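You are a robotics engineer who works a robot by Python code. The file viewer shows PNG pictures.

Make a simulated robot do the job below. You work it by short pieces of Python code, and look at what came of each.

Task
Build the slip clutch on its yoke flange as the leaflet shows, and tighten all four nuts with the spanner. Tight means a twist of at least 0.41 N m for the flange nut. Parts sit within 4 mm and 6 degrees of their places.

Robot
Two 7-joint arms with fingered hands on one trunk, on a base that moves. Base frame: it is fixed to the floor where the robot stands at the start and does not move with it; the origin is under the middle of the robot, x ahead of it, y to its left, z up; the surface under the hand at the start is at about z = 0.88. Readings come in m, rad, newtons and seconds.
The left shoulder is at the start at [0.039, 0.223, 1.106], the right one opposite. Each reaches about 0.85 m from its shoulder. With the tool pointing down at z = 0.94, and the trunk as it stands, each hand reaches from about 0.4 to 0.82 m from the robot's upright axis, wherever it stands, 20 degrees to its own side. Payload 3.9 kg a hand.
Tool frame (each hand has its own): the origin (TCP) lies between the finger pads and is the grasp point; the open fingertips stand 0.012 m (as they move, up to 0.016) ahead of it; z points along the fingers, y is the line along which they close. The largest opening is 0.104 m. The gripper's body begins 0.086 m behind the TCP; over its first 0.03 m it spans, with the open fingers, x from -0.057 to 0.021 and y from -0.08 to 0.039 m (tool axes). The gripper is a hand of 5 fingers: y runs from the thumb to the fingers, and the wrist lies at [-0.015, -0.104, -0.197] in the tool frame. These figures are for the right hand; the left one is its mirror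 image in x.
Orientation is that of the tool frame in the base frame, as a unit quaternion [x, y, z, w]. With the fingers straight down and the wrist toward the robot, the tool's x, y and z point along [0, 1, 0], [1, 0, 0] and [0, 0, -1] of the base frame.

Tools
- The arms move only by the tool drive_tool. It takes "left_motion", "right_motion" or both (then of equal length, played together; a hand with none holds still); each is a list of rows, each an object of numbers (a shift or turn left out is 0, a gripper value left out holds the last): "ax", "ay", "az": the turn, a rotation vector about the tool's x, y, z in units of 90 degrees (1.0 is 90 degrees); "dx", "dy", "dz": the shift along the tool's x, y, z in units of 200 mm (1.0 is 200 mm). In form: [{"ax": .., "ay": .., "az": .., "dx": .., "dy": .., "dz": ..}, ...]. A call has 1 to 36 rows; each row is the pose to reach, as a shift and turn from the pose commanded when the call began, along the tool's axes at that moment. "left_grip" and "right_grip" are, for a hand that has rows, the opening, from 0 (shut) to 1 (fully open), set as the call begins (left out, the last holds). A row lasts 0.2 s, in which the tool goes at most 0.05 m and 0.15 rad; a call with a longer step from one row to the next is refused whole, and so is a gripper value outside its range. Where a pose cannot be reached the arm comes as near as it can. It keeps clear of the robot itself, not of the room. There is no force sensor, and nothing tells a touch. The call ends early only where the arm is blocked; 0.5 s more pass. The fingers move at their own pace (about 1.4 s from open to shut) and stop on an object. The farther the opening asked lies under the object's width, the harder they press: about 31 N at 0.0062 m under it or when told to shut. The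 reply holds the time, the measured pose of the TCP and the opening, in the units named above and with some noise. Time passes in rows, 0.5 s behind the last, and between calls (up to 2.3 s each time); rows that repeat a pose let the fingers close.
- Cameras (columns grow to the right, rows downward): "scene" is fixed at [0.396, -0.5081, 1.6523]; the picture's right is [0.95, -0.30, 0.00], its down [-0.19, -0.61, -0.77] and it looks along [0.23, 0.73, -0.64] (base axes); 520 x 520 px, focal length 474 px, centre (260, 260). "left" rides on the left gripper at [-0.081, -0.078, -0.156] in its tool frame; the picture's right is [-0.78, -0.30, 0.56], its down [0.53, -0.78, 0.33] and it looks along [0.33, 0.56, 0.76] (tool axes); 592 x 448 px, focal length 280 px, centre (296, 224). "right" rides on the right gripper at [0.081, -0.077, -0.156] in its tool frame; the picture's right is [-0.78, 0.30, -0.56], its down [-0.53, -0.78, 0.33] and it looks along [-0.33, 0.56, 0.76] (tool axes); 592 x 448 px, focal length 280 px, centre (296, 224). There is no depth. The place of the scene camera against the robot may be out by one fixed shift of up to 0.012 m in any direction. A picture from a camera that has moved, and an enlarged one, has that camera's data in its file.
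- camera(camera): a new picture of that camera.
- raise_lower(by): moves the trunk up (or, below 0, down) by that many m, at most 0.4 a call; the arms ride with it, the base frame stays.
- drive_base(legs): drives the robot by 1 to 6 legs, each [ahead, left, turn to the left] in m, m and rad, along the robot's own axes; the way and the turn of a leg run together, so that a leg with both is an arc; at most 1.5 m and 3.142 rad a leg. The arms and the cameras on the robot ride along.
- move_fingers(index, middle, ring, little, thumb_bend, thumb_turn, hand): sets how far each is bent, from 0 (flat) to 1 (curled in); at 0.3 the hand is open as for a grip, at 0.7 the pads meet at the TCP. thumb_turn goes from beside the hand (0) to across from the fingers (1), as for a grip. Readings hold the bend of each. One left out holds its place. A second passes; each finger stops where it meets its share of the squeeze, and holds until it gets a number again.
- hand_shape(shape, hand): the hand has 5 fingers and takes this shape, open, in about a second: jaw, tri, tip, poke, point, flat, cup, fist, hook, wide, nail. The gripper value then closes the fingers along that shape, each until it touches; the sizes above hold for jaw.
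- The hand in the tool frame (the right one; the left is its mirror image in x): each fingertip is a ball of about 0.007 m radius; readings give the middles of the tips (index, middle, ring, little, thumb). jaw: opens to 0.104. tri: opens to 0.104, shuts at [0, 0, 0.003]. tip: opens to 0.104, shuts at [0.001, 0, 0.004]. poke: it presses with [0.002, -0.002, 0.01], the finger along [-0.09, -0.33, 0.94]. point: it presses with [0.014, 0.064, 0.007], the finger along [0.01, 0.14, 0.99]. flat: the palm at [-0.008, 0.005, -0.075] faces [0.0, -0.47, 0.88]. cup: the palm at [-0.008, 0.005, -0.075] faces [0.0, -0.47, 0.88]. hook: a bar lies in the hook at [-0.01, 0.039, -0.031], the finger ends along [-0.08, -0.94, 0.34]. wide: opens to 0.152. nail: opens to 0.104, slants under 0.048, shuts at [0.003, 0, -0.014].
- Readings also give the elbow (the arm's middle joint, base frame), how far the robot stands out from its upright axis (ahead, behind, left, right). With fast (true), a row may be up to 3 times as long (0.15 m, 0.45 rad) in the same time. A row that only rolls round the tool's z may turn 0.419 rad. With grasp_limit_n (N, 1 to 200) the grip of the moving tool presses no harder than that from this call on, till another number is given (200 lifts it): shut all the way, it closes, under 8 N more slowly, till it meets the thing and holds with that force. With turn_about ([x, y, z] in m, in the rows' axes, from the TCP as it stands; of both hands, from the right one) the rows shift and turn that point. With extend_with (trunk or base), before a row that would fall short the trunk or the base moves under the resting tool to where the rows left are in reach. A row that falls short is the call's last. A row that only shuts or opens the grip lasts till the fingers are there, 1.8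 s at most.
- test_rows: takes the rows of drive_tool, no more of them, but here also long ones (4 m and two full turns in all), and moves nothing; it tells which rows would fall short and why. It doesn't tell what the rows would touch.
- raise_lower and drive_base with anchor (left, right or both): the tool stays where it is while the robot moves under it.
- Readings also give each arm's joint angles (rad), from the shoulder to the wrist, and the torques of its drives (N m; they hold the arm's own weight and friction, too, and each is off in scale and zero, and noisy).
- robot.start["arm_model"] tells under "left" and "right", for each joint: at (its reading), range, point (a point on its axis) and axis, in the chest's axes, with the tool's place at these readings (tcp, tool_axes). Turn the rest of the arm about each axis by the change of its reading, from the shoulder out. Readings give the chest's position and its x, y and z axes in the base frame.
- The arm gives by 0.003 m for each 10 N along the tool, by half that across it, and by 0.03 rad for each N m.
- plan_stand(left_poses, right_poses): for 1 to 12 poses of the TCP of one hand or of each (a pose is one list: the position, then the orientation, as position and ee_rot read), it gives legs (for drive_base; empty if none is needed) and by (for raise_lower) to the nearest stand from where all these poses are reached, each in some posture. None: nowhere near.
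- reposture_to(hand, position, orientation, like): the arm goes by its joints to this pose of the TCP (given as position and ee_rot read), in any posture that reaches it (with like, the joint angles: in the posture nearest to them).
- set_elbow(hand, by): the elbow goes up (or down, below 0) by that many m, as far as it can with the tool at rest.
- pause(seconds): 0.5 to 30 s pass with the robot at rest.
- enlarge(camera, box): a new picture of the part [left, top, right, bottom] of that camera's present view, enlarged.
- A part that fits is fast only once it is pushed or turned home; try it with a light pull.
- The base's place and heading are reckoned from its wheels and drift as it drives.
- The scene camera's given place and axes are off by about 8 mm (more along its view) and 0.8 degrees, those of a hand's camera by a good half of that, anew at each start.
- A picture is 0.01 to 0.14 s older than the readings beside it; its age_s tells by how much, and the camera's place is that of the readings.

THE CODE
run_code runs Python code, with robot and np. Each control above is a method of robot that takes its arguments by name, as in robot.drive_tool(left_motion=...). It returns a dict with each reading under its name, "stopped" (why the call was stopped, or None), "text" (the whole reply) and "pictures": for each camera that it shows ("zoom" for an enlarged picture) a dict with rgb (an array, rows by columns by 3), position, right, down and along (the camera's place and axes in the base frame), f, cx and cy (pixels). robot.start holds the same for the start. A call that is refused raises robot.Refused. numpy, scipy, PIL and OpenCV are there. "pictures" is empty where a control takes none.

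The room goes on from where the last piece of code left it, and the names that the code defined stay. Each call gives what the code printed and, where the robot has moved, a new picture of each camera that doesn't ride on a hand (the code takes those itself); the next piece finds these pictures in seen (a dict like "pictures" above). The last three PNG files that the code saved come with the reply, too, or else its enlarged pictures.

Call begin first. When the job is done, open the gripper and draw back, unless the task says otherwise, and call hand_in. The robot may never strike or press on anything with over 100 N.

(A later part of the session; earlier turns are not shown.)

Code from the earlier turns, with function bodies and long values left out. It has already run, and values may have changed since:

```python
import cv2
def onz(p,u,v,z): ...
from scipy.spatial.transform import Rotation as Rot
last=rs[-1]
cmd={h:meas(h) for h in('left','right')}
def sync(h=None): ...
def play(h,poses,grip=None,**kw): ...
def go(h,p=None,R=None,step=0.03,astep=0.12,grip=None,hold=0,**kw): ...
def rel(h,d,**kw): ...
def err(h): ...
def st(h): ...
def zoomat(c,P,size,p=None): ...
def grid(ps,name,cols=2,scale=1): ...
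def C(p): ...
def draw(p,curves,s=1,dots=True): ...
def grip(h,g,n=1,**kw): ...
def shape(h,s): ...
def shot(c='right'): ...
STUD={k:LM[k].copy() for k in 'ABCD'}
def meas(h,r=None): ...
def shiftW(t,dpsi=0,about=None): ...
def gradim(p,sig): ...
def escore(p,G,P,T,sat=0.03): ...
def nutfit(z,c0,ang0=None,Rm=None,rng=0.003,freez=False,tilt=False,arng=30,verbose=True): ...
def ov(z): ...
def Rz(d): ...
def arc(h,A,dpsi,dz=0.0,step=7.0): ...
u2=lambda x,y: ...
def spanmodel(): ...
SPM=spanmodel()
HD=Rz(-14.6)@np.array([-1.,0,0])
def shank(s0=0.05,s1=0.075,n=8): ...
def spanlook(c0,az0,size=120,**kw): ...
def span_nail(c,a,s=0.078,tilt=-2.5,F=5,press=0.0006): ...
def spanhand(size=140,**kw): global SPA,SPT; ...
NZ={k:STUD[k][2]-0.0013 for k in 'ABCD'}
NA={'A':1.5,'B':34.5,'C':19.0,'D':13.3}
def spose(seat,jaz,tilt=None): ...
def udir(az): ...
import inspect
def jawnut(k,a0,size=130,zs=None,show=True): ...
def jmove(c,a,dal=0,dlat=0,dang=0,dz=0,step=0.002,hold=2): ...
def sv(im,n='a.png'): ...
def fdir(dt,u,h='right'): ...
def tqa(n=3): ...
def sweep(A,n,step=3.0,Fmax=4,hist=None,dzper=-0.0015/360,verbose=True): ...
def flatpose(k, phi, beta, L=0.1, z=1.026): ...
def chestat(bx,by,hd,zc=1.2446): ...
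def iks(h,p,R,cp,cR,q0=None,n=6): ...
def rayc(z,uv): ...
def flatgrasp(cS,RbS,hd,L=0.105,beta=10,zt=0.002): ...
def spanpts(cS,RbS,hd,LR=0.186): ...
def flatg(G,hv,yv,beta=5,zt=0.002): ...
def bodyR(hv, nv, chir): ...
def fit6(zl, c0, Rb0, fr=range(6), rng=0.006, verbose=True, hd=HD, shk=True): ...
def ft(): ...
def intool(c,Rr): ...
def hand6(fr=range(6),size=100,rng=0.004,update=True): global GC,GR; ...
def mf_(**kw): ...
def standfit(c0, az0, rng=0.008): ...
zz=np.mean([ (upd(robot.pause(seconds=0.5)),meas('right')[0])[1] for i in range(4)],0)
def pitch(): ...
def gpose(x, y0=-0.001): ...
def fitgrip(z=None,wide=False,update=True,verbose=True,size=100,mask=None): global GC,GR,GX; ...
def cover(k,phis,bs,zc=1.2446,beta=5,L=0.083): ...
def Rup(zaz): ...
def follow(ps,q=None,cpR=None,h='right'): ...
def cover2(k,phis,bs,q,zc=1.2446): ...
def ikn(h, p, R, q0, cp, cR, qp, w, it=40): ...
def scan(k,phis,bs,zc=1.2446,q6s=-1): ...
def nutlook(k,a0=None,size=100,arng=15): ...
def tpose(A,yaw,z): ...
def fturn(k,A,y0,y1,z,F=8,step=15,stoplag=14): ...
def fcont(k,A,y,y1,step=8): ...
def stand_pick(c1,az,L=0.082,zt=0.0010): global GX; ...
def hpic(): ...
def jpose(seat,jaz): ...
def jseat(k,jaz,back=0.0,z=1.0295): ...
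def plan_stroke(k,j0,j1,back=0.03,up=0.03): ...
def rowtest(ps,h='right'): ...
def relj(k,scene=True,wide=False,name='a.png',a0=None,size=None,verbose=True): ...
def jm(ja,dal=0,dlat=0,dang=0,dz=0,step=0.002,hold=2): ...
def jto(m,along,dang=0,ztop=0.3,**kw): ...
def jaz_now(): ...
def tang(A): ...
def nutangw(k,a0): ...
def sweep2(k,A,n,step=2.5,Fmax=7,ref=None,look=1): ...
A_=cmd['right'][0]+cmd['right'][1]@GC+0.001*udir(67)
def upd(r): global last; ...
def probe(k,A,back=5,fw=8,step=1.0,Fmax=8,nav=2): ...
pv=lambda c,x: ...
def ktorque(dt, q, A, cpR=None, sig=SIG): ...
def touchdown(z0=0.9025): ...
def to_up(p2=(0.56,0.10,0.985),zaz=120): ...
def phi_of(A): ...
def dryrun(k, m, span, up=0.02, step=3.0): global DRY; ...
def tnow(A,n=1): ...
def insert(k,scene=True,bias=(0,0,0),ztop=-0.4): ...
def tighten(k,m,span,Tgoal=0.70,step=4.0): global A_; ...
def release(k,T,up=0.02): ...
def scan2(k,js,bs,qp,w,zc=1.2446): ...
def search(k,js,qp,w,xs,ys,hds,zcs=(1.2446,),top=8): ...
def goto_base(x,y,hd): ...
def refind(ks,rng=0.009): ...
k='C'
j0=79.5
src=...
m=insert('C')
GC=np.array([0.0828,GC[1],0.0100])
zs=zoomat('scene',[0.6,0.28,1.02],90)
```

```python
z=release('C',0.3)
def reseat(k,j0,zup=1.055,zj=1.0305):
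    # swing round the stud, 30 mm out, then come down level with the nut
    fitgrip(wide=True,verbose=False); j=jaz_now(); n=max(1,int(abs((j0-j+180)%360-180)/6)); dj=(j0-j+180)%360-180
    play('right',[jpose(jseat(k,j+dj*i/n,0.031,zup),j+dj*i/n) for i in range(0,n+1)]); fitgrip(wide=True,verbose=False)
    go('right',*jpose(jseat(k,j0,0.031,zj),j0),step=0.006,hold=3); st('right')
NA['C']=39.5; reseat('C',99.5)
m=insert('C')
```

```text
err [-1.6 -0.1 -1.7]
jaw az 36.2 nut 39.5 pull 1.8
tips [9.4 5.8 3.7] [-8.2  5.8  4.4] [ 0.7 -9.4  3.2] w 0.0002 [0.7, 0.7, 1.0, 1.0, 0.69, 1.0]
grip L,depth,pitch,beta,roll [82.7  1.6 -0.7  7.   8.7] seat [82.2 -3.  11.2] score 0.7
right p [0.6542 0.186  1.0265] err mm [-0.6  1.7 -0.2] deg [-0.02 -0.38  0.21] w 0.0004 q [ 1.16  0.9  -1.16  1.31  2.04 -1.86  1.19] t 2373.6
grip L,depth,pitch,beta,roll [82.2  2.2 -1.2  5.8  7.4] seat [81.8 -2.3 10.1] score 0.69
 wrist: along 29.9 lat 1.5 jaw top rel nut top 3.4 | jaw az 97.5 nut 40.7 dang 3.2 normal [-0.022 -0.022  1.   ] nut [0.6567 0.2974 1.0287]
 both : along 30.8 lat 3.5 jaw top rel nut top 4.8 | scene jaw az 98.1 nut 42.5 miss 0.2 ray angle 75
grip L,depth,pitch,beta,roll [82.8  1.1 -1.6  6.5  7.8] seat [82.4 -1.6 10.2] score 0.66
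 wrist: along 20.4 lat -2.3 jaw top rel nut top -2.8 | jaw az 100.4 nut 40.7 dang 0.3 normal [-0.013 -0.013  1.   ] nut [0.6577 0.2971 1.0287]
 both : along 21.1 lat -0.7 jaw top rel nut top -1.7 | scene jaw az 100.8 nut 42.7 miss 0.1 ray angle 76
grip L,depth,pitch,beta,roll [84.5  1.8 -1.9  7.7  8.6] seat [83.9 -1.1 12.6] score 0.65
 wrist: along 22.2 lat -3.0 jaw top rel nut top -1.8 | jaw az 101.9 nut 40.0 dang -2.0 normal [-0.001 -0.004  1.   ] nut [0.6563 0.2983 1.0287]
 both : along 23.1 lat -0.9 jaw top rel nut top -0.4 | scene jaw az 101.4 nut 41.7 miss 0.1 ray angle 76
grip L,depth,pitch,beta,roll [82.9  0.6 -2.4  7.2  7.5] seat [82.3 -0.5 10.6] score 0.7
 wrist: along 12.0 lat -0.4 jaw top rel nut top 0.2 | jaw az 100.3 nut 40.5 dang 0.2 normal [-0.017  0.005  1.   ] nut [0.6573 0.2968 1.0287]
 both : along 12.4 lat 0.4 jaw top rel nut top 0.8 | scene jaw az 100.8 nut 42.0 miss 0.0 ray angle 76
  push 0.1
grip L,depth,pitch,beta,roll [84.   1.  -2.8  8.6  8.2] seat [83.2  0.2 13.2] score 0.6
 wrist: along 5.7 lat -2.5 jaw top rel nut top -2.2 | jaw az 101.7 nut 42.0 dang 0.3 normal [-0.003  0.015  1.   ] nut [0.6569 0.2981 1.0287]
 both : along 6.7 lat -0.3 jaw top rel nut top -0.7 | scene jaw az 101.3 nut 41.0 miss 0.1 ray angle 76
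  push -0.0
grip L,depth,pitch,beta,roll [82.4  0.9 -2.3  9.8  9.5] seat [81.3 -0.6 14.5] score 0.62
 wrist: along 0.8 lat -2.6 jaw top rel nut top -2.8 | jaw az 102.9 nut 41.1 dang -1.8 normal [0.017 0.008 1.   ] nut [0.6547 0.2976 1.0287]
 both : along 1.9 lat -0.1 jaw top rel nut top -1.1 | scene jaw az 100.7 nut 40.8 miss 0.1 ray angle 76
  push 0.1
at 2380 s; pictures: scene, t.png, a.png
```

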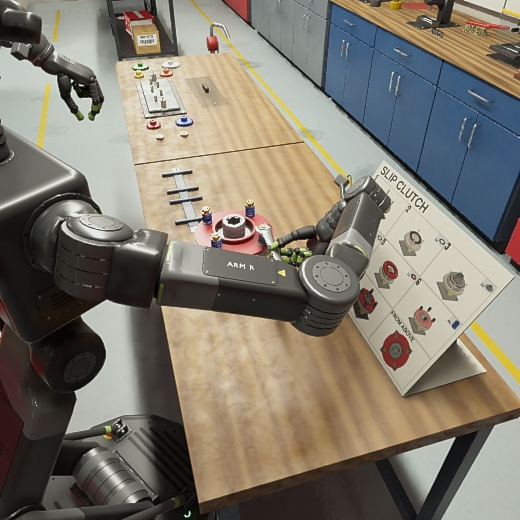

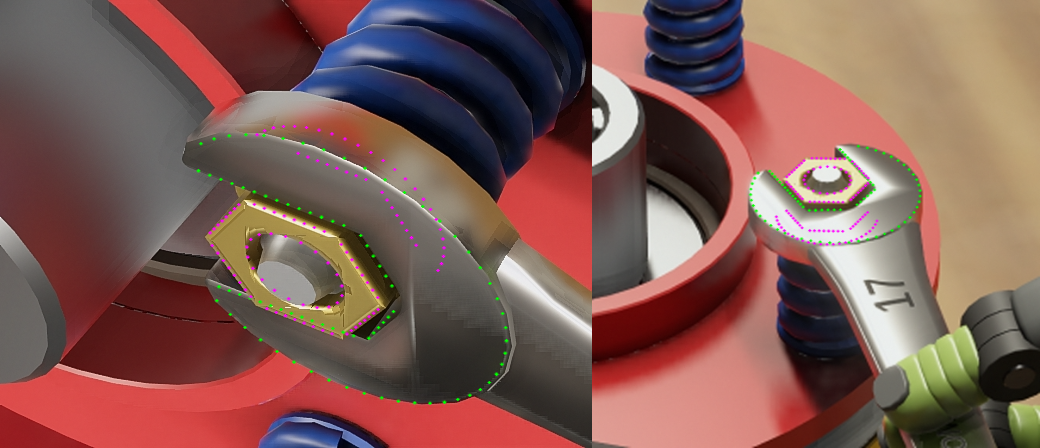

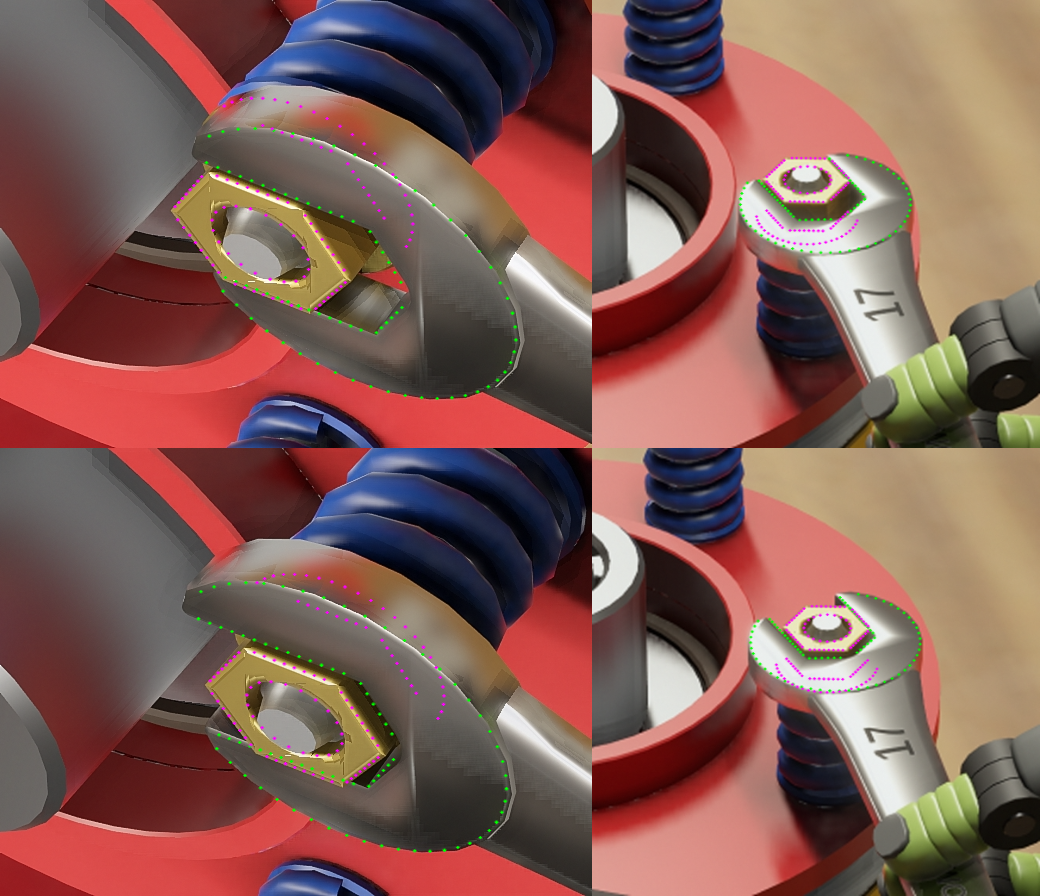

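```python
GC=np.array([0.0828,GC[1],0.0110])
T=tighten('C',m,64,step=4.0); ft(); st('right')
```

```text
4 nut -0.9 (0.66) T 0.15+-0.07 simple 0.12 w [ 1.36  0.64 -0.06  0.04 -0.01  0.02] tips [ 7.3  5.8 -8.5] e [ 2.2  0.2 -0.5]
8 nut -2.6 (0.70) T 0.42+-0.07 simple 0.35 w [ 4.63 -0.19 -0.03  0.04  0.    0.02] tips [ 7.3  5.8 -8.5] e [ 3.1 -1.1  0. ]
12 nut -6.8 (0.68) T 0.44+-0.07 simple 0.39 w [ 5.06 -0.93  0.18  0.03  0.   -0.01] tips [ 7.3  5.8 -8.5] e [ 2.  -0.2  0.4]
16 nut -10.1 (0.71) T 0.42+-0.07 simple 0.34 w [ 4.73 -1.22  0.03  0.03 -0.01  0.02] tips [ 7.3  5.8 -8.5] e [ 2.5 -0.3  0.6]
20 nut -13.1 (0.67) T 0.40+-0.07 simple 0.30 w [ 4.27 -1.93  0.37  0.05  0.    0.01] tips [ 7.3  5.8 -8.5] e [ 3.5 -0.5 -0.6]
24 nut -19.0 (0.77) T 0.43+-0.07 simple 0.34 w [ 4.88 -1.   -0.27  0.03 -0.    0.  ] tips [ 7.3  5.8 -8.5] e [ 2.3 -1.   0.8]
28 nut -21.6 (0.71) T 0.46+-0.07 simple 0.33 w [ 5.06 -1.19 -0.43  0.05  0.01  0.02] tips [ 7.3  5.8 -8.5] e [ 2.1 -1.2 -0.2]
32 nut -26.2 (0.68) T 0.42+-0.06 simple 0.34 w [ 4.57 -0.97  0.21  0.05 -0.    0.01] tips [ 7.3  5.8 -8.5] e [ 2.2 -0.8 -0.2]
36 nut -30.3 (0.45) T 0.53+-0.06 simple 0.34 w [ 5.87 -1.55 -1.23  0.05  0.01  0.03] tips [ 7.3  5.8 -8.5] e [ 3.  -2.  -2.3]
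40 nut -34.1 (0.45) T 0.43+-0.07 simple 0.37 w [ 5.05 -1.12  0.08  0.02 -0.   -0.01] tips [ 7.3  5.8 -8.5] e [ 1.8 -3.4 -1.6]
44 nut -37.3 (0.73) T 0.49+-0.07 simple 0.42 w [ 5.64 -0.18 -0.43  0.04  0.01  0.01] tips [ 7.3  5.8 -8.5] e [ 2.2 -3.2 -1. ]
48 nut -39.0 (0.40) T 0.48+-0.07 simple 0.50 w [ 5.69  0.34  0.32  0.02 -0.   -0.01] tips [ 7.1  6.3 -7.5] e [ 1.2 -3.8 -1.8]
52 nut -44.4 (0.71) T 0.50+-0.07 simple 0.45 w [ 5.89  0.04 -0.46  0.02  0.01 -0.02] tips [ 7.1  6.3 -7.5] e [ 2.  -3.4 -0.6]
56 nut -49.3 (0.43) T 0.56+-0.07 simple 0.50 w [ 6.44  0.46 -0.45  0.03  0.01 -0.01] tips [ 7.1  6.3 -7.5] e [ 2.3 -4.5 -1.8]
60 nut -55.9 (0.40) T 0.51+-0.07 simple 0.52 w [ 5.99  0.26  0.31  0.02 -0.01 -0.01] tips [ 6.1  6.3 -7.4] e [ 1.5 -4.5 -1.2]
64 nut -59.1 (0.44) T 0.47+-0.08 simple 0.54 w [ 5.65  1.28  0.69  0.01  0.   -0.02] tips [ 8.1  6.3 -7.1] e [ 1.8 -4.7 -0.9]
END nut turned -59.1 now 42.0 T 0.45+-0.06 simple 0.48 [ 5.19  1.33  0.6   0.03  0.02 -0.01]
tips [8.7 8.1 3.8] [-9.5  6.9  3.6] [ 0.3 -7.1  1.9] w 0.0015 [0.69, 0.7, 1.0, 1.0, 0.69, 1.0]
right p [0.5793 0.2608 1.0226] err mm [ 1.6 -4.1 -1.2] deg [ 0.05  0.02 -0.  ] w 0.0015 q [ 0.92  1.31 -1.18  2.26  1.62 -0.74  2.58] t 2392.1
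at 2392 s; pictures: scene, b.png
```

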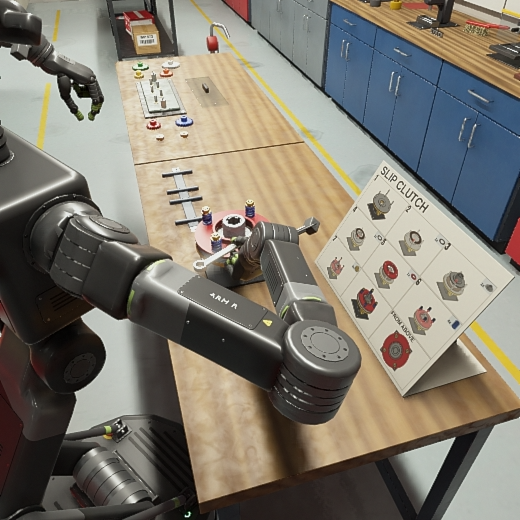

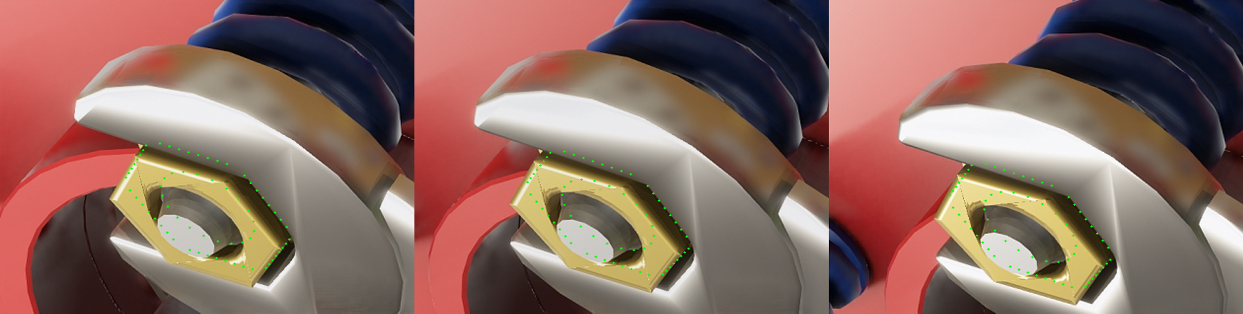

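```python
src=inspect.getsource(nutangw).replace("for a in g for b in g]","for a in g for b in np.arange(-7,7.1,0.5)]"); exec(src)
a,z,sc=nutangw('C',45); print(a,sc); NA['C']=a
z=release('C',0.5); c,a,it,z=nutlook('C',NA['C'],arng=7.5); NA['C']=a%60
print(rowtest(plan_stroke('C',NA['C']+60,40)))
reseat('C',NA['C']+59)
zs=zoomat('scene',[0.85,0.18,1.13],130); sv(zs['rgb'],'c.png')
m=insert('C')
```

```text
43.962592913909646 0.7280819216735183
err [-1.4 -0.6 -1.1]
jaw az 43.6 nut 44.0 pull 0.7
tips [9.1 7.8 3.6] [-7.8  6.1  4.1] [-0.2 -8.3  2. ] w 0.0018 [0.7, 0.7, 1.0, 1.0, 0.69, 1.0]
grip L,depth,pitch,beta,roll [83.5  1.5  1.8 11.2  8.1] seat [81.9 -6.6 17.2] score 0.71
C nut [0.6545 0.2986 1.0287] ang 44.4 in tool [107.6  16.9  28.6]
every row is in reach
right fingertips at the last pose, as now bent (base frame): [[0.568, 0.247, 1.018], [0.552, 0.243, 1.018], [0.551, 0.175, 1.04], [0.541, 0.166, 1.04], [0.559, 0.245, 1.033]]
right p [0.6625 0.184  1.0262] err mm [ 1.4  0.6 -0.3] deg [-0.14 -0.43 -0.07] w 0.0002 q [ 1.17  0.89 -1.19  1.25  2.07 -1.87  1.19] t 2403.1
grip L,depth,pitch,beta,roll [83.3 -0.2 -0.9 15.2  7.5] seat [80.5 -2.7 21.3] score 0.65
 wrist: along 30.6 lat -1.5 jaw top rel nut top 0.6 | jaw az 105.1 nut 46.0 dang 1.0 normal [0.008 0.011 1.   ] nut [0.6554 0.2972 1.0287]
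 both : along 31.7 lat 0.4 jaw top rel nut top 1.8 | scene jaw az 106.0 nut 45.8 miss 0.1 ray angle 76
grip L,depth,pitch,beta,roll [83.9  1.6 -0.8 12.7  6.6] seat [81.9 -2.8 19.8] score 0.68
 wrist: along 20.4 lat -1.3 jaw top rel nut top 0.0 | jaw az 103.1 nut 45.5 dang 2.4 normal [0.004 0.003 1.   ] nut [0.6565 0.2972 1.0287]
 both : along 21.2 lat 0.2 jaw top rel nut top 0.9 | scene jaw az 104.7 nut 45.5 miss 0.1 ray angle 76
grip L,depth,pitch,beta,roll [84.9 -0.1 -2.2 14.4  6.3] seat [82.3 -0.8 20.8] score 0.57
 wrist: along 11.4 lat -3.7 jaw top rel nut top -2.7 | jaw az 107.1 nut 44.8 dang -2.3 normal [-0.005  0.032  0.999] nut [0.6578 0.298  1.0287]
 both : along 13.5 lat -0.1 jaw top rel nut top -0.3 | scene jaw az 108.0 nut 45.7 miss 0.2 ray angle 78
  push 0.1
grip L,depth,pitch,beta,roll [84.7  0.3 -1.5 15.   7.1] seat [82.  -1.8 21.9] score 0.6
 wrist: along 3.1 lat -4.4 jaw top rel nut top -3.2 | jaw az 107.7 nut 45.8 dang -1.8 normal [0.008 0.02  1.   ] nut [0.6585 0.2987 1.0287]
 both : along 5.6 lat -0.1 jaw top rel nut top -0.4 | scene jaw az 107.5 nut 46.6 miss 0.1 ray angle 78
  push 0.1
grip L,depth,pitch,beta,roll [84.1  0.8 -2.  13.1  6.4] seat [82.  -1.  19.5] score 0.55
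 wrist: along 0.4 lat -2.7 jaw top rel nut top -2.7 | jaw az 105.7 nut 45.1 dang -0.6 normal [-0.002  0.027  1.   ] nut [0.6579 0.2974 1.0287]
 both : along 1.9 lat 0.1 jaw top rel nut top -1.0 | scene jaw az 106.6 nut 46.5 miss 0.0 ray angle 78
  push 0.2
at 2408 s; pictures: scene, c.png, t.png, a.png
```

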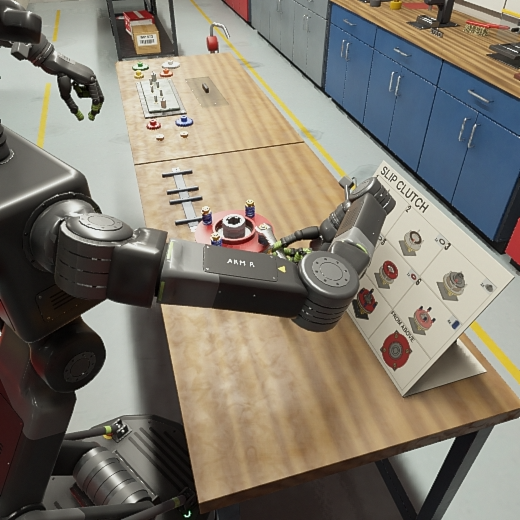

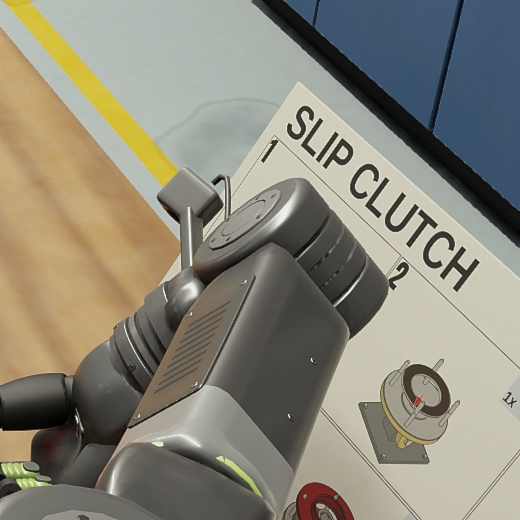

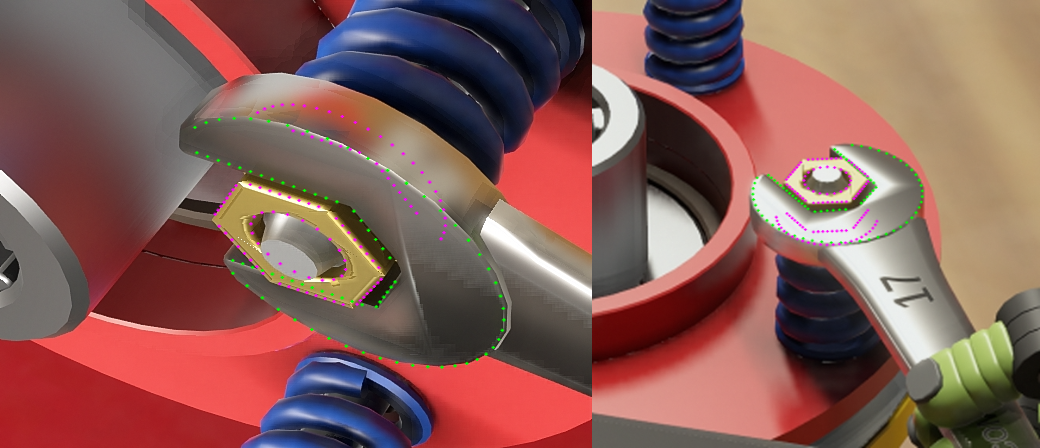

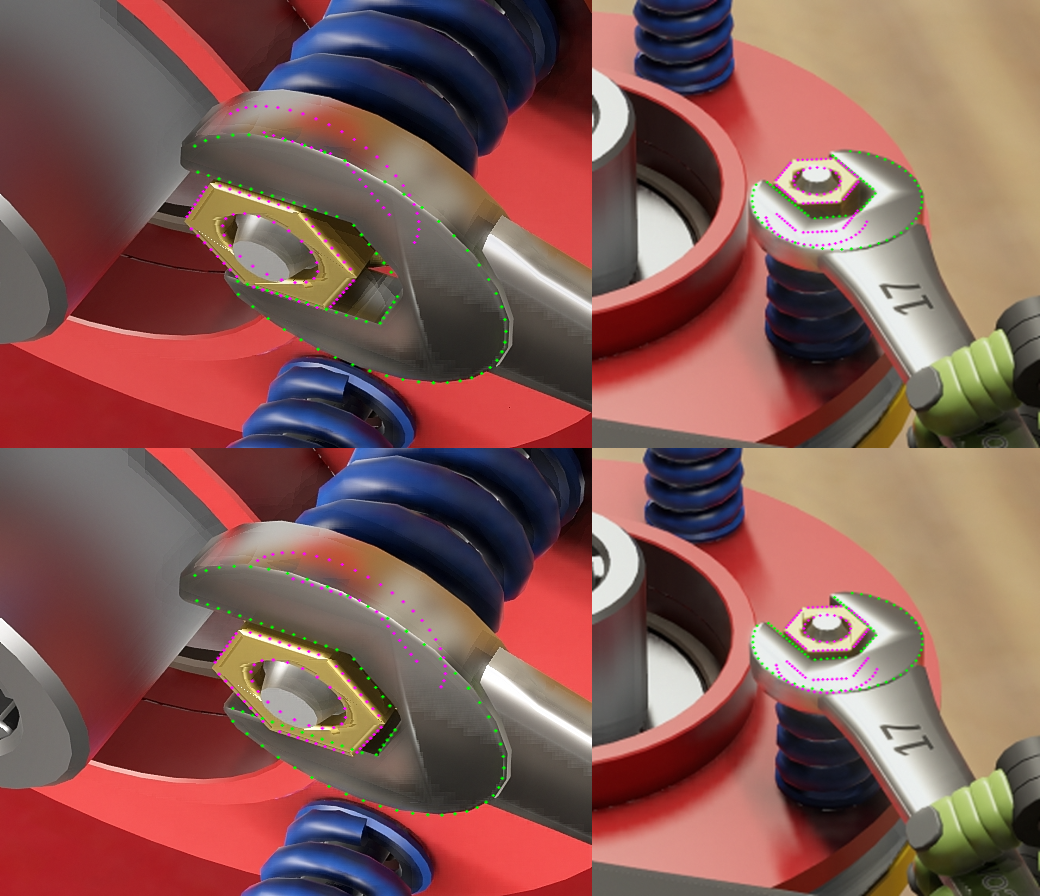

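```python
def tighten(k,m,span,Tgoal=0.70,step=4.0,lag=4.0):
    global A_,GC
    al,lat,dz,ja,an=m; A_=cmd['right'][0]+cmd['right'][1]@GC+udir(ja)*max(al-0.7,0)/1000; NA[k]=an; a0=an; done=0; Ts=[]; ims=[]; lg_=0
    while done<span-0.1:
        d=min(step,span-done); p,R=arc('right',A_,-d,-0.0015/360*d)[-1]; dl=min(lag-lg_,d*0.6); lg_+=dl; R=Rz(dl)@R
        r=play('right',[(p,R)]*2); done+=d; gc=R.T@(A_-p); GC=np.array([gc[0],GC[1],gc[2]])
        T,s,w,F=tnow(A_); a,z,sc=nutangw(k,NA[k]-(d if done>6 else 1)); NA[k]=a; Ts.append(T); ims.append(ov(z)); Tt=np.array(last['right_fingertips'])*1000
        print(f'{done:.0f} nut {a-a0:.1f} ({sc:.2f}) T {T:.2f}+-{s:.2f} simple {F*0.081:.2f} w',w.round(2),'tips',Tt[[0,1,4],1].round(1),'e',err('right')[0].round(1))
        if np.mean(Ts[-2:])>Tgoal and len(Ts)>1 or T>Tgoal+0.15 or r.get('stopped'): break
    T,s,w,F=tnow(A_,3); print(f'END nut turned {NA[k]-a0:.1f} now {NA[k]%60:.1f} T {T:.2f}+-{s:.2f} simple {F*0.081:.2f}',w.round(2))
    grid(ims[-3:],'b.png',3,0.7); return T
GC=np.array([0.082,GC[1],0.0205])
T=tighten('C',m,64,lag=10); ft(); z=fitgrip(wide=True,update=False)
```

```text
4 nut 0.5 (0.68) T 0.17+-0.07 simple 0.27 w [ 2.09  1.58  0.49  0.   -0.02 -0.02] tips [ 6.6  6.3 -7.3] e [ 0.2 -1.1  0.7]
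8 nut -0.7 (0.64) T 0.50+-0.07 simple 0.47 w [ 5.88  0.7  -0.41  0.02  0.    0.01] tips [ 6.6  6.3 -6.9] e [ 3.9 -0.2 -0.6]
12 nut -0.8 (0.73) T -0.02+-0.07 simple 0.06 w [-0.1   0.85  0.49 -0.01 -0.    0.  ] tips [ 3.8  0.8 -1.6] e [-0.3 -0.9  0. ]
16 nut -1.0 (0.75) T 0.26+-0.07 simple 0.24 w [ 2.77 -0.39  0.58  0.03  0.    0.04] tips [ 5.3  0.8 -2.1] e [1.7 0.5 1. ]
20 nut -4.3 (0.68) T 0.51+-0.07 simple 0.38 w [ 5.28 -0.03 -0.31  0.08  0.    0.05] tips [ 5.3  0.8 -2.1] e [ 2.   0.2 -1.1]
24 nut -7.8 (0.72) T 0.45+-0.07 simple 0.32 w [ 4.11  0.76 -0.03  0.11 -0.    0.09] tips [ 4.2  0.8 -2.1] e [ 2.6  0.3 -0.9]
28 nut -11.6 (0.77) T 0.55+-0.07 simple 0.43 w [ 5.25  0.96  0.1   0.13 -0.01  0.1 ] tips [ 4.2  0.8 -2.1] e [ 1.6 -1.2  0.5]
32 nut -12.5 (0.75) T 1.00+-0.07 simple 0.84 w [10.19  0.4   0.58  0.18 -0.03  0.14] tips [ 4.2  0.8 -3.1] e [ 6.3 -1.1  1.1]
END nut turned -12.5 now 32.7 T 1.10+-0.06 simple 0.87 [10.59  0.95  0.67  0.24 -0.02  0.2 ]
tips [7.6 4.2 4. ] [-9.4  0.8  2.5] [ 0.4 -3.1  0.8] w 0.0002 [0.7, 0.72, 1.0, 1.0, 0.73, 1.0]
grip L,depth,pitch,beta,roll [87.6 -0.3 -6.3 14.8  8. ] seat [84.6  5.6 21.6] score 0.42
at 2415 s; pictures: scene, b.png
```

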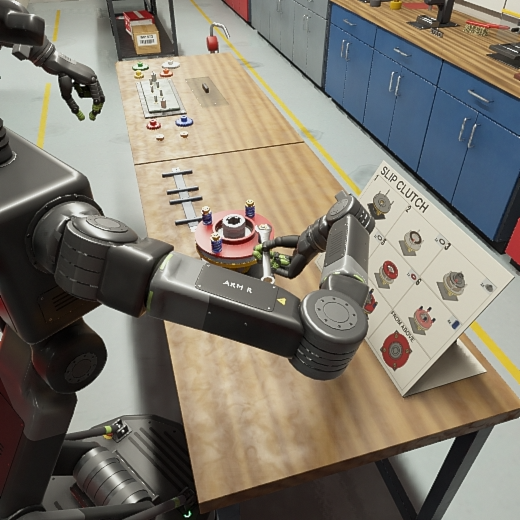

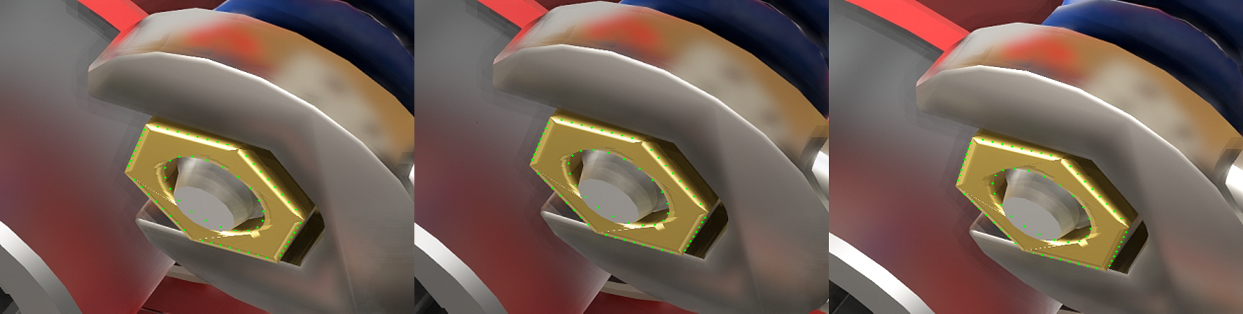

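```python
sv(hpic()['rgb']); p,R=meas('right')
zs=zoomat('scene',p+0.02*R[:,0],75); sv(zs['rgb'],'b.png'); sv(cv2.resize(np.array(shot('right')['rgb']).astype(np.uint8),None,fx=2,fy=2),'c.png'); st('right')
```

```text
right p [0.6184 0.2216 1.0254] err mm [ 6.2 -1.1  1.2] deg [ 0.19 -0.28  0.75] w 0.0002 q [ 1.07  1.06 -1.16  1.64  2.14 -1.48  1.56] t 2415.3
at 2415 s; pictures: a.png, b.png, c.png
```

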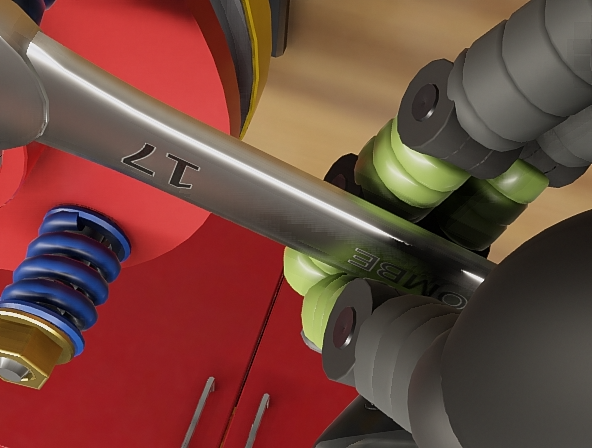

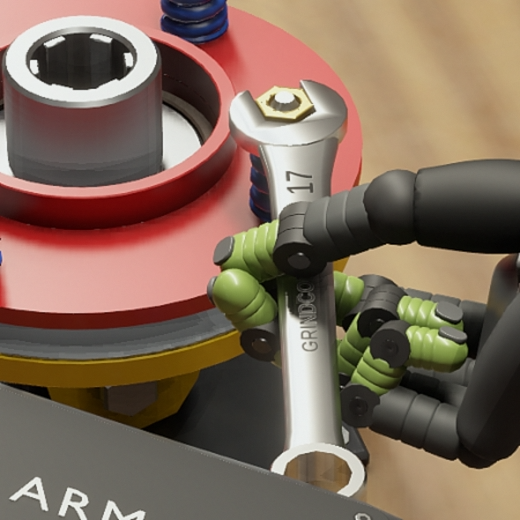

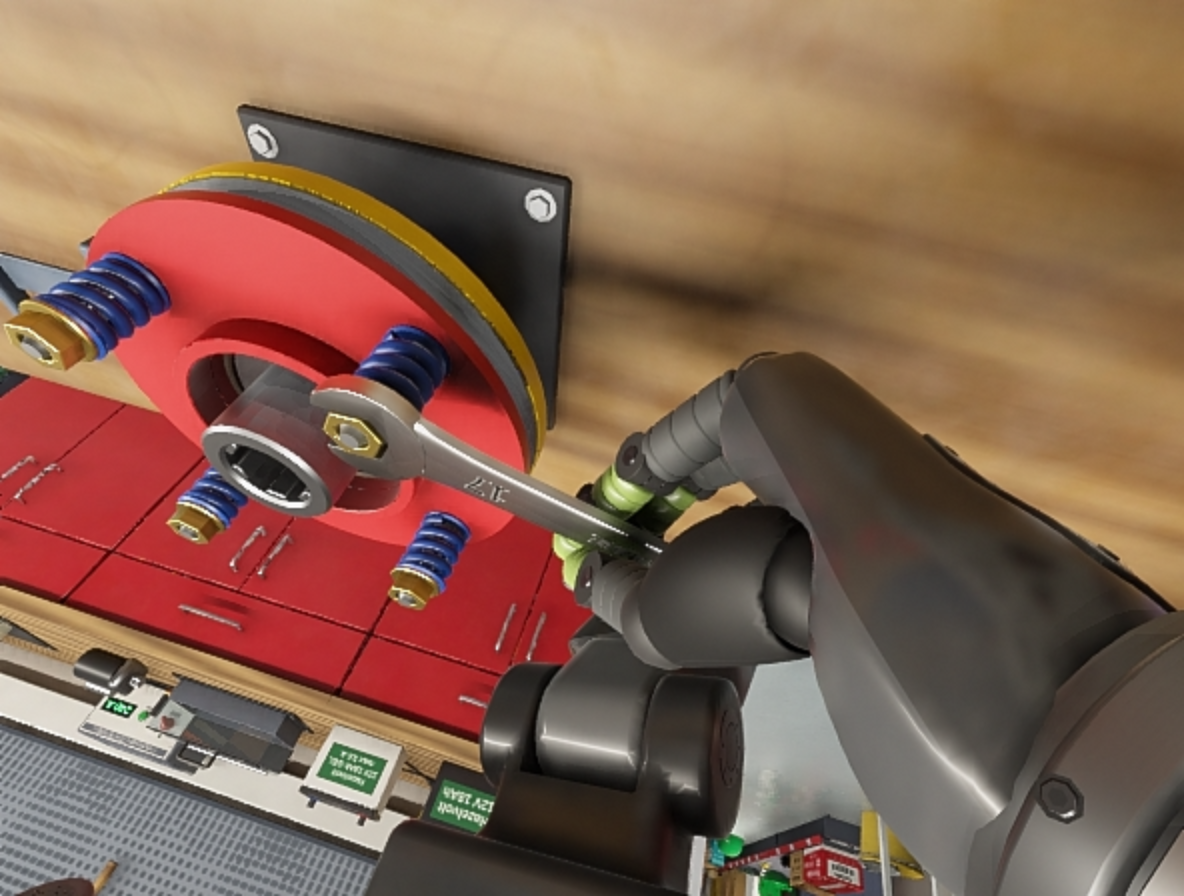

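```python
p,R=meas('right'); N=np.r_[STUD['C'][:2],NZ['C']]
zh=hpic(); zh['cam']='right'; zh['tool']=meas('right')
zw=zoomat('right',N+[-0.01,-0.02,0],170); zs=zoomat('scene',p+0.02*R[:,0],75)
nw,an,_=nutfit(zoomat('right',N,90),N,33,rng=0.0054,arng=7.5); zs2=zoomat('scene',N,40); ns,ans,_=nutfit(zs2,N,33,rng=0.004,arng=7.5)
ringz=[(z_,onz(C(zs),320,474,z_)+nw-ns) for z_ in (1.03,1.02,1.01,1.0,0.99,0.98)]
for z_,P in ringz: print(z_,P.round(4),np.linalg.norm(P-nw).round(4))
best=None
for pit in (0,5,10):
  for ro in (-8,0,8):
    h=udir(92-14.6)*np.cos(np.radians(pit))+[0,0,np.sin(np.radians(pit))]; n=np.array([0,0,1.]); n-=h*(n@h); n/=np.linalg.norm(n); n=Rot.from_rotvec(h*np.radians(ro)).apply(n)
    Rb,_=bodyR(h,n,1); zz=zoomat('right',nw,100) if best is None else zz
    c,Rr=fit6([zz],nw-0.002*udir(92)-[0,0,0.001],Rb,rng=0.004,verbose=False); G=gradim(zz,1.2); s=escore(C(zz),G,SPM[0]@Rr.T+c,SPM[1]@Rr.T)
    hh=-(Rr@HD); print(pit,ro,round(s,2),(c-nw).round(4),'handle dir',hh.round(3),'n',Rr[:,2].round(3),'at L=.083 in tool',(R.T@(c+Rr@(HD*0.083+[0,0,-0.003])-p)*1000).round(1))
    if best is None or s>best[0]: best=(s,c,Rr)
s,c,Rr=best; sv(draw(zw,spanpts(c,Rr,HD))); sv(draw(zs,spanpts(c+ns-nw,Rr,HD)),'b.png')
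```

```text
nut [0.657  0.298  1.0287] ang 32.4 score 0.52 axis [0. 0. 1.]
nut [0.6549 0.2972 1.0287] ang 30.2 score 0.5 axis [0. 0. 1.]
1.03 [0.6111 0.1205 1.03  ] 0.1834
1.02 [0.6147 0.1311 1.02  ] 0.1724
1.01 [0.6183 0.1417 1.01  ] 0.1622
1.0 [0.6219 0.1523 1.    ] 0.1527
0.99 [0.6254 0.1629 0.99  ] 0.1441
0.98 [0.629  0.1734 0.98  ] 0.1367
0 -8 0.38 [ 0.0001 -0.0021 -0.0017] handle dir [0.205 0.979 0.001] n [-0.135  0.027  0.99 ] at L=.083 in tool [  6.    4.2 -22.1]
0 0 0.65 [ 0.0001 -0.0026 -0.0003] handle dir [ 0.236  0.972 -0.004] n [0.001 0.004 1.   ] at L=.083 in tool [  4.5   2.1 -19.7]
0 8 0.43 [ 0.0032 -0.0041 -0.0011] handle dir [ 0.25   0.967 -0.04 ] n [ 0.175 -0.005  0.985] at L=.083 in tool [  4.4   0.1 -21.7]
5 -8 0.38 [-0.0006 -0.0023  0.0007] handle dir [0.22  0.971 0.088] n [-0.159 -0.053  0.986] at L=.083 in tool [  5.3   8.6 -19.6]
5 0 0.66 [ 0.     -0.0024 -0.0003] handle dir [0.28  0.96  0.003] n [-0.006 -0.002  1.   ] at L=.083 in tool [  3.5   2.2 -15.9]
5 8 0.41 [ 0.0039 -0.0043 -0.0006] handle dir [0.216 0.976 0.036] n [ 0.142 -0.068  0.988] at L=.083 in tool [  5.6   6.3 -24.5]
10 -8 0.38 [-0.002  -0.0015 -0.0002] handle dir [0.236 0.967 0.092] n [-0.157 -0.056  0.986] at L=.083 in tool [  4.7   9.6 -16.6]
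10 0 0.43 [-0.0002  0.0001 -0.0002] handle dir [0.25  0.964 0.086] n [-0.028 -0.082  0.996] at L=.083 in tool [  6.5   9.1 -15.8]
10 8 0.4 [ 0.0038 -0.0041 -0.0008] handle dir [0.217 0.975 0.053] n [ 0.134 -0.083  0.988] at L=.083 in tool [  5.7   7.8 -24. ]
at 2415 s; pictures: a.png, b.png
```

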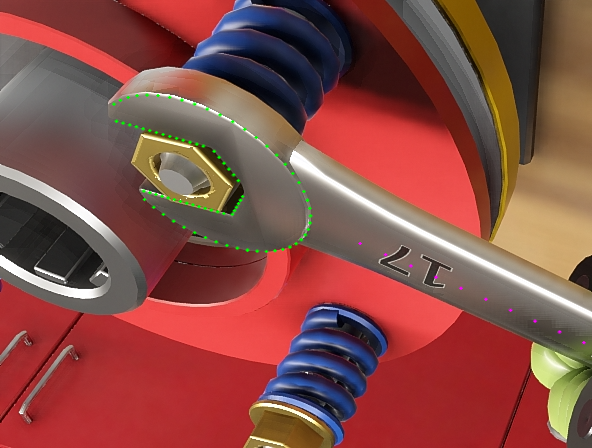

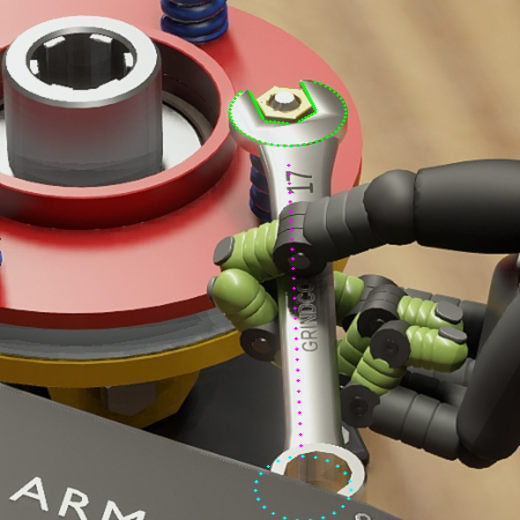

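```python
def wrench_now(n=2):
    T,s,w,F=tnow(A_,n); print(f'T {T:.2f} F {w[0]:.1f} w',w.round(2),'e',err('right')[0].round(1)); return T,w
def hback(mm):
    p,R=cmd['right']; d=R[:,2].copy(); d[2]=0; d/=np.linalg.norm(d); rel('right',-d*mm/1000,step=0.001,hold=1)
hback(2.5); wrench_now()
RP_=[]
for b in (1.0,0.95,0.9,0.86,0.82,0.79,0.76,0.73):
    r=upd(robot.move_fingers(hand='left',ring=b)); RP_.append((b,r['left_bend'][2],np.array(r['left_fingertips'][2])*1000)); print(RP_[-1])
wrench_now(); ft()
sv(hpic()['rgb']); p,R=meas('right'); zs=zoomat('scene',p+0.02*R[:,0],75); sv(zs['rgb'],'b.png')
```

```text
T 0.87 F 7.9 w [ 7.93  2.06  0.12  0.22 -0.03  0.18] e [4.2 0.1 1. ]
(1.0, 0.98, array([ 25.1,  -8.5, -60.4]))
(0.95, 0.98, array([ 25.3, -10.4, -59.1]))
(0.9, 0.96, array([ 24.6,  -9.3, -55.2]))
(0.86, 0.94, array([ 24.9, -10.1, -53.5]))
(0.82, 0.91, array([ 24.6, -10.3, -48.2]))
(0.79, 0.89, array([ 25. ,  -9.7, -43.3]))
(0.76, 0.87, array([ 25.1,  -8.9, -39.3]))
(0.73, 0.85, array([ 24.9,  -8.7, -35.6]))
T 0.88 F 8.0 w [ 8.    1.84 -0.19  0.23 -0.03  0.19] e [4.2 0.1 0.9]
tips [7.6 4.2 4. ] [-9.4  0.8  2.5] [ 0.4 -3.1  0.8] w 0.0002 [0.7, 0.72, 1.0, 1.0, 0.73, 1.0]
at 2427 s; pictures: scene, a.png, b.png
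```

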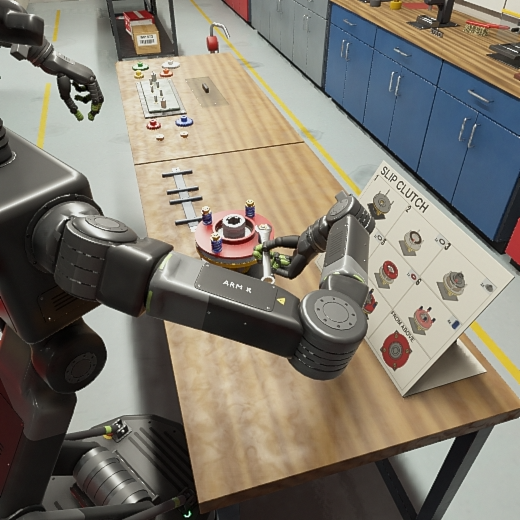

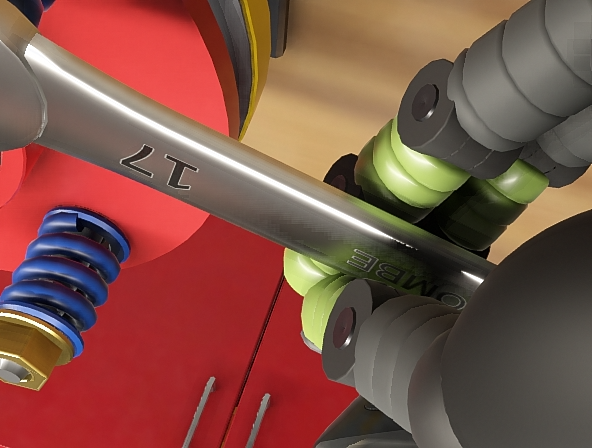

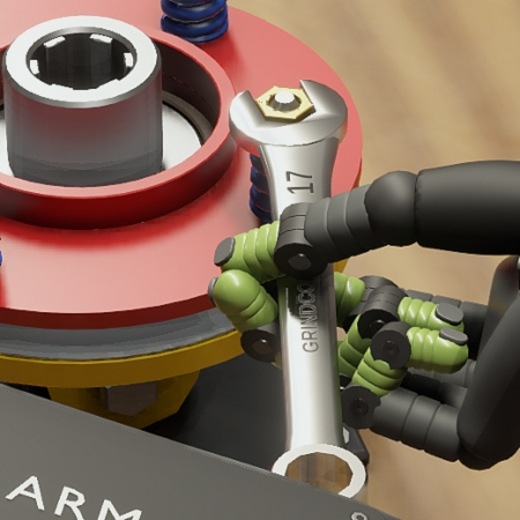

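```python
hback(2.5); wrench_now()
def lr(): print(last['left_bend'],(np.array(last['left_fingertips'][2])*1000).round(1),last['left_shape'])
lr()
for b in (0.73,0.73,0.70,0.66,0.62,0.58,0.54,0.5,0.6,0.7,0.8):
    r=upd(robot.move_fingers(hand='left',ring=b)); print(b,end=' '); lr()
wrench_now(); print(last['right_fingertips'])
```

```text
T 0.58 F 4.7 w [ 4.72  3.32 -0.53  0.2  -0.02  0.15] e [ 2.6  0.1 -0.5]
[0.67, 0.67, 0.82, 0.96, 0.66, 1.0] [ 24.2  -9.1 -29.3] fingers
0.73 [0.67, 0.67, 0.81, 0.96, 0.66, 1.0] [ 25.2  -7.7 -24.8] fingers
0.73 [0.67, 0.67, 0.8, 0.96, 0.66, 1.0] [ 24.8  -8.1 -21.6] fingers
0.7 [0.67, 0.67, 0.78, 0.96, 0.66, 1.0] [ 26.   -5.5 -18.2] fingers
0.66 [0.67, 0.67, 0.75, 0.96, 0.66, 1.0] [ 26.3   1.7 -13.3] fingers
0.62 [0.67, 0.67, 0.72, 0.96, 0.66, 1.0] [26.4  9.  -9.2] fingers
0.58 [0.67, 0.67, 0.67, 0.96, 0.66, 1.0] [27.1 14.8 -4.7] fingers
0.54 [0.67, 0.67, 0.57, 0.96, 0.67, 1.0] [27.6 25.1 -1. ] fingers
0.5 [0.67, 0.67, 0.52, 0.96, 0.67, 1.0] [27.4 32.  -0.7] fingers
0.6 [0.67, 0.67, 0.52, 0.96, 0.67, 1.0] [27.7 29.1  0.1] fingers
0.7 [0.67, 0.67, 0.54, 0.96, 0.67, 1.0] [30.5 28.1  0.3] fingers
0.8 [0.67, 0.67, 0.62, 0.96, 0.67, 1.0] [29.  19.4 -2.2] fingers
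T 0.59 F 4.8 w [ 4.83  3.26 -0.69  0.2  -0.03  0.15] e [ 2.5  0.1 -0.5]
[[0.0076, 0.0042, 0.004], [-0.0094, 0.0008, 0.0025], [-0.0246, -0.0037, -0.0661], [-0.0376, -0.0047, -0.0712], [0.0004, -0.0031, 0.0008]]
at 2443 s; pictures: scene
```

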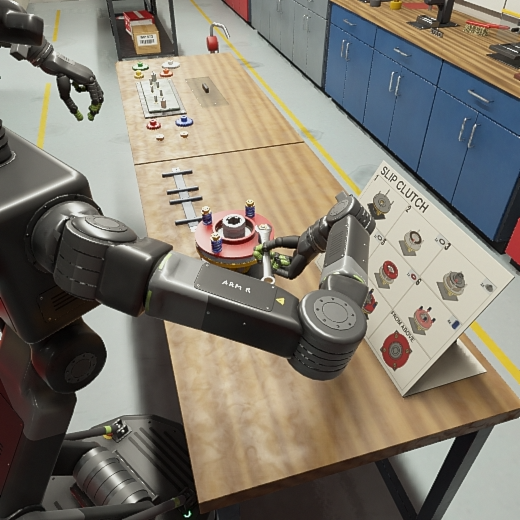

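```python
sync('left'); grip('left',0.0,2,grasp_limit_n=13); shape('left','tri'); grip('left',0.0,3,grasp_limit_n=13); lr(); print(last['left_fingertips'])
r=upd(robot.move_fingers(hand='left',index=0.66,middle=0.66,thumb_bend=0.66)); lr(); print(last['left_fingertips'])
for b in (1.0,0.97,0.94,0.91,0.88,0.85,0.82,0.80,0.78,0.76,0.74,0.72):
    r=upd(robot.move_fingers(hand='left',ring=b)); print(b,end=' '); lr()
wrench_now(); m=relj('C',verbose=False,name=None) if False else None
sv(zoomat('right',np.r_[STUD['C'][:2],NZ['C']],100)['rgb'])
```

```text
[0.36, 0.7, 0.95, 0.96, 0.73, 1.0] [ 25.5  -6.6 -56.1] tri
[[-0.0082, 0.0479, 0.0058], [0.0086, 0.0038, 0.004], [0.0255, -0.0066, -0.0561], [0.0375, -0.0082, -0.0612], [-0.0011, -0.0049, 0.0043]]
[0.5, 0.66, 0.97, 0.98, 0.66, 1.0] [ 25.2  -7.5 -59.4] fingers
[[-0.0066, 0.026, 0.0078], [0.0116, 0.0122, 0.0042], [0.0252, -0.0075, -0.0594], [0.0359, -0.0079, -0.0645], [0.0016, -0.0128, 0.0036]]
1.0 [0.49, 0.66, 1.0, 0.99, 0.66, 1.0] [ 25.3  -9.4 -60.9] fingers
0.97 [0.49, 0.66, 0.97, 0.99, 0.66, 1.0] [ 24.1 -12.7 -57.7] fingers
0.94 [0.49, 0.66, 0.94, 0.99, 0.66, 1.0] [ 24.1 -15.6 -52.9] fingers
0.91 [0.49, 0.66, 0.91, 0.99, 0.66, 1.0] [ 24.5 -15.7 -45.6] fingers
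0.88 [0.49, 0.66, 0.88, 0.99, 0.66, 1.0] [ 23.9 -17.2 -39.2] fingers
0.85 [0.49, 0.66, 0.85, 0.99, 0.66, 1.0] [ 23.  -16.6 -32. ] fingers
0.82 [0.49, 0.66, 0.82, 0.99, 0.66, 1.0] [ 23.7 -14.3 -24.5] fingers
0.8 [0.49, 0.66, 0.8, 0.99, 0.66, 1.0] [ 25.  -10.4 -19.6] fingers
0.78 [0.49, 0.66, 0.78, 0.99, 0.66, 1.0] [ 25.   -8.8 -15.2] fingers
0.76 [0.49, 0.66, 0.76, 0.99, 0.66, 1.0] [ 27.3  -5.  -10.8] fingers
0.74 [0.49, 0.66, 0.74, 0.99, 0.66, 1.0] [26.7 -2.2 -7.4] fingers
0.72 [0.49, 0.66, 0.72, 0.99, 0.66, 1.0] [27.2  2.6 -2.6] fingers
T 0.56 F 4.7 w [ 4.68  3.24 -0.61  0.18 -0.03  0.14] e [ 2.5  0.1 -0.5]
at 2464 s; pictures: scene, a.png
```

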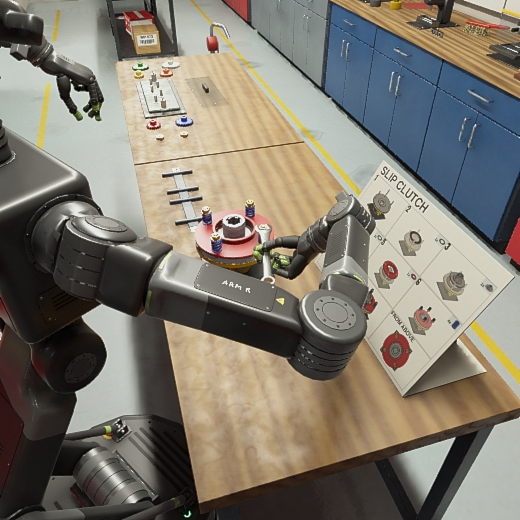

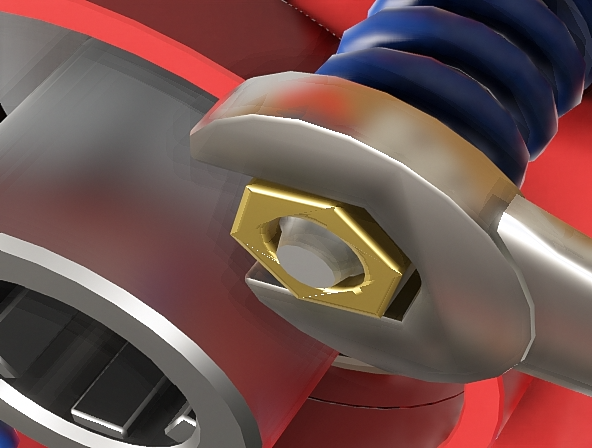

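```python
shape('left','tri'); grip('left',0.1,2); print(last['left_bend'])
def rr_(): print(last['right_bend'],(np.array(last['right_fingertips'])[[0,1,2,4]]*1000).round(0).tolist())
upd(robot.move_fingers(hand='right',index=0.66,middle=0.66,thumb_bend=0.655)); rr_(); T,w=wrench_now()
def hretreat(mm):
    # at the ring finger: 2/3 by turning about the stud, 1/3 by shifting
    p,R=arc('right',A_,np.degrees(mm*0.65/110))[-1]; d=R[:,2].copy(); d[2]=0; d/=np.linalg.norm(d); play('right',[(p-d*mm*0.35/1000,R)]*2)
RET=0
def ringstep(b,Fg=3.8):
    global RET
    upd(robot.move_fingers(hand='right',ring=b)); print('ring',b,end=' '); rr_(); T,w=wrench_now(2); mm=float(np.clip((w[0]-Fg)*0.85,0,4))
    if mm>0.3: hretreat(mm); RET+=mm
    print('   retreat',round(mm,1),'total',round(RET,1)); return w[0]
for b in (1.0,0.98,0.96): ringstep(b)
wrench_now(); sv(hpic()['rgb']); p,R=meas('right'); zs=zoomat('scene',p+0.02*R[:,0],75); sv(zs['rgb'],'b.png')
```

```text
[0.66, 0.66, 0.95, 0.96, 0.66, 1.0]
[0.66, 0.66, 1.0, 1.0, 0.65, 1.0] [[7.0, 13.0, 4.0], [-11.0, 12.0, 4.0], [-25.0, -4.0, -66.0], [-2.0, -14.0, 3.0]]
T 0.55 F 5.1 w [ 5.1   1.22 -0.23  0.14 -0.01  0.09] e [ 2.8  0.3 -0.6]
ring 1.0 [0.67, 0.66, 1.0, 1.0, 0.65, 1.0] [[7.0, 13.0, 4.0], [-11.0, 12.0, 4.0], [-25.0, -8.0, -64.0], [-2.0, -14.0, 3.0]]
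T 0.66 F 6.6 w [ 6.58  0.53 -0.55  0.13 -0.01  0.1 ] e [ 1.9 -2.5 -0.5]
   retreat 2.4 total 2.4
ring 0.98 [0.67, 0.66, 0.98, 1.0, 0.65, 1.0] [[7.0, 13.0, 4.0], [-11.0, 12.0, 4.0], [-24.0, -11.0, -59.0], [-2.0, -14.0, 3.0]]
T 0.56 F 5.5 w [ 5.51 -0.65 -1.07  0.12  0.    0.09] e [ 1.7 -2.  -0.9]
   retreat 1.5 total 3.8
ring 0.96 [0.67, 0.66, 0.98, 1.0, 0.65, 1.0] [[7.0, 13.0, 4.0], [-11.0, 12.0, 4.0], [-24.0, -12.0, -59.0], [-2.0, -14.0, 3.0]]
T 0.42 F 3.9 w [ 3.87 -0.38 -0.59  0.11 -0.01  0.05] e [ 2.4 -0.7  0.6]
   retreat 0.1 total 3.8
T 0.41 F 3.9 w [ 3.94  0.23 -0.59  0.09 -0.01  0.06] e [ 0.9 -0.6  0.1]
at 2476 s; pictures: scene, a.png, b.png
```

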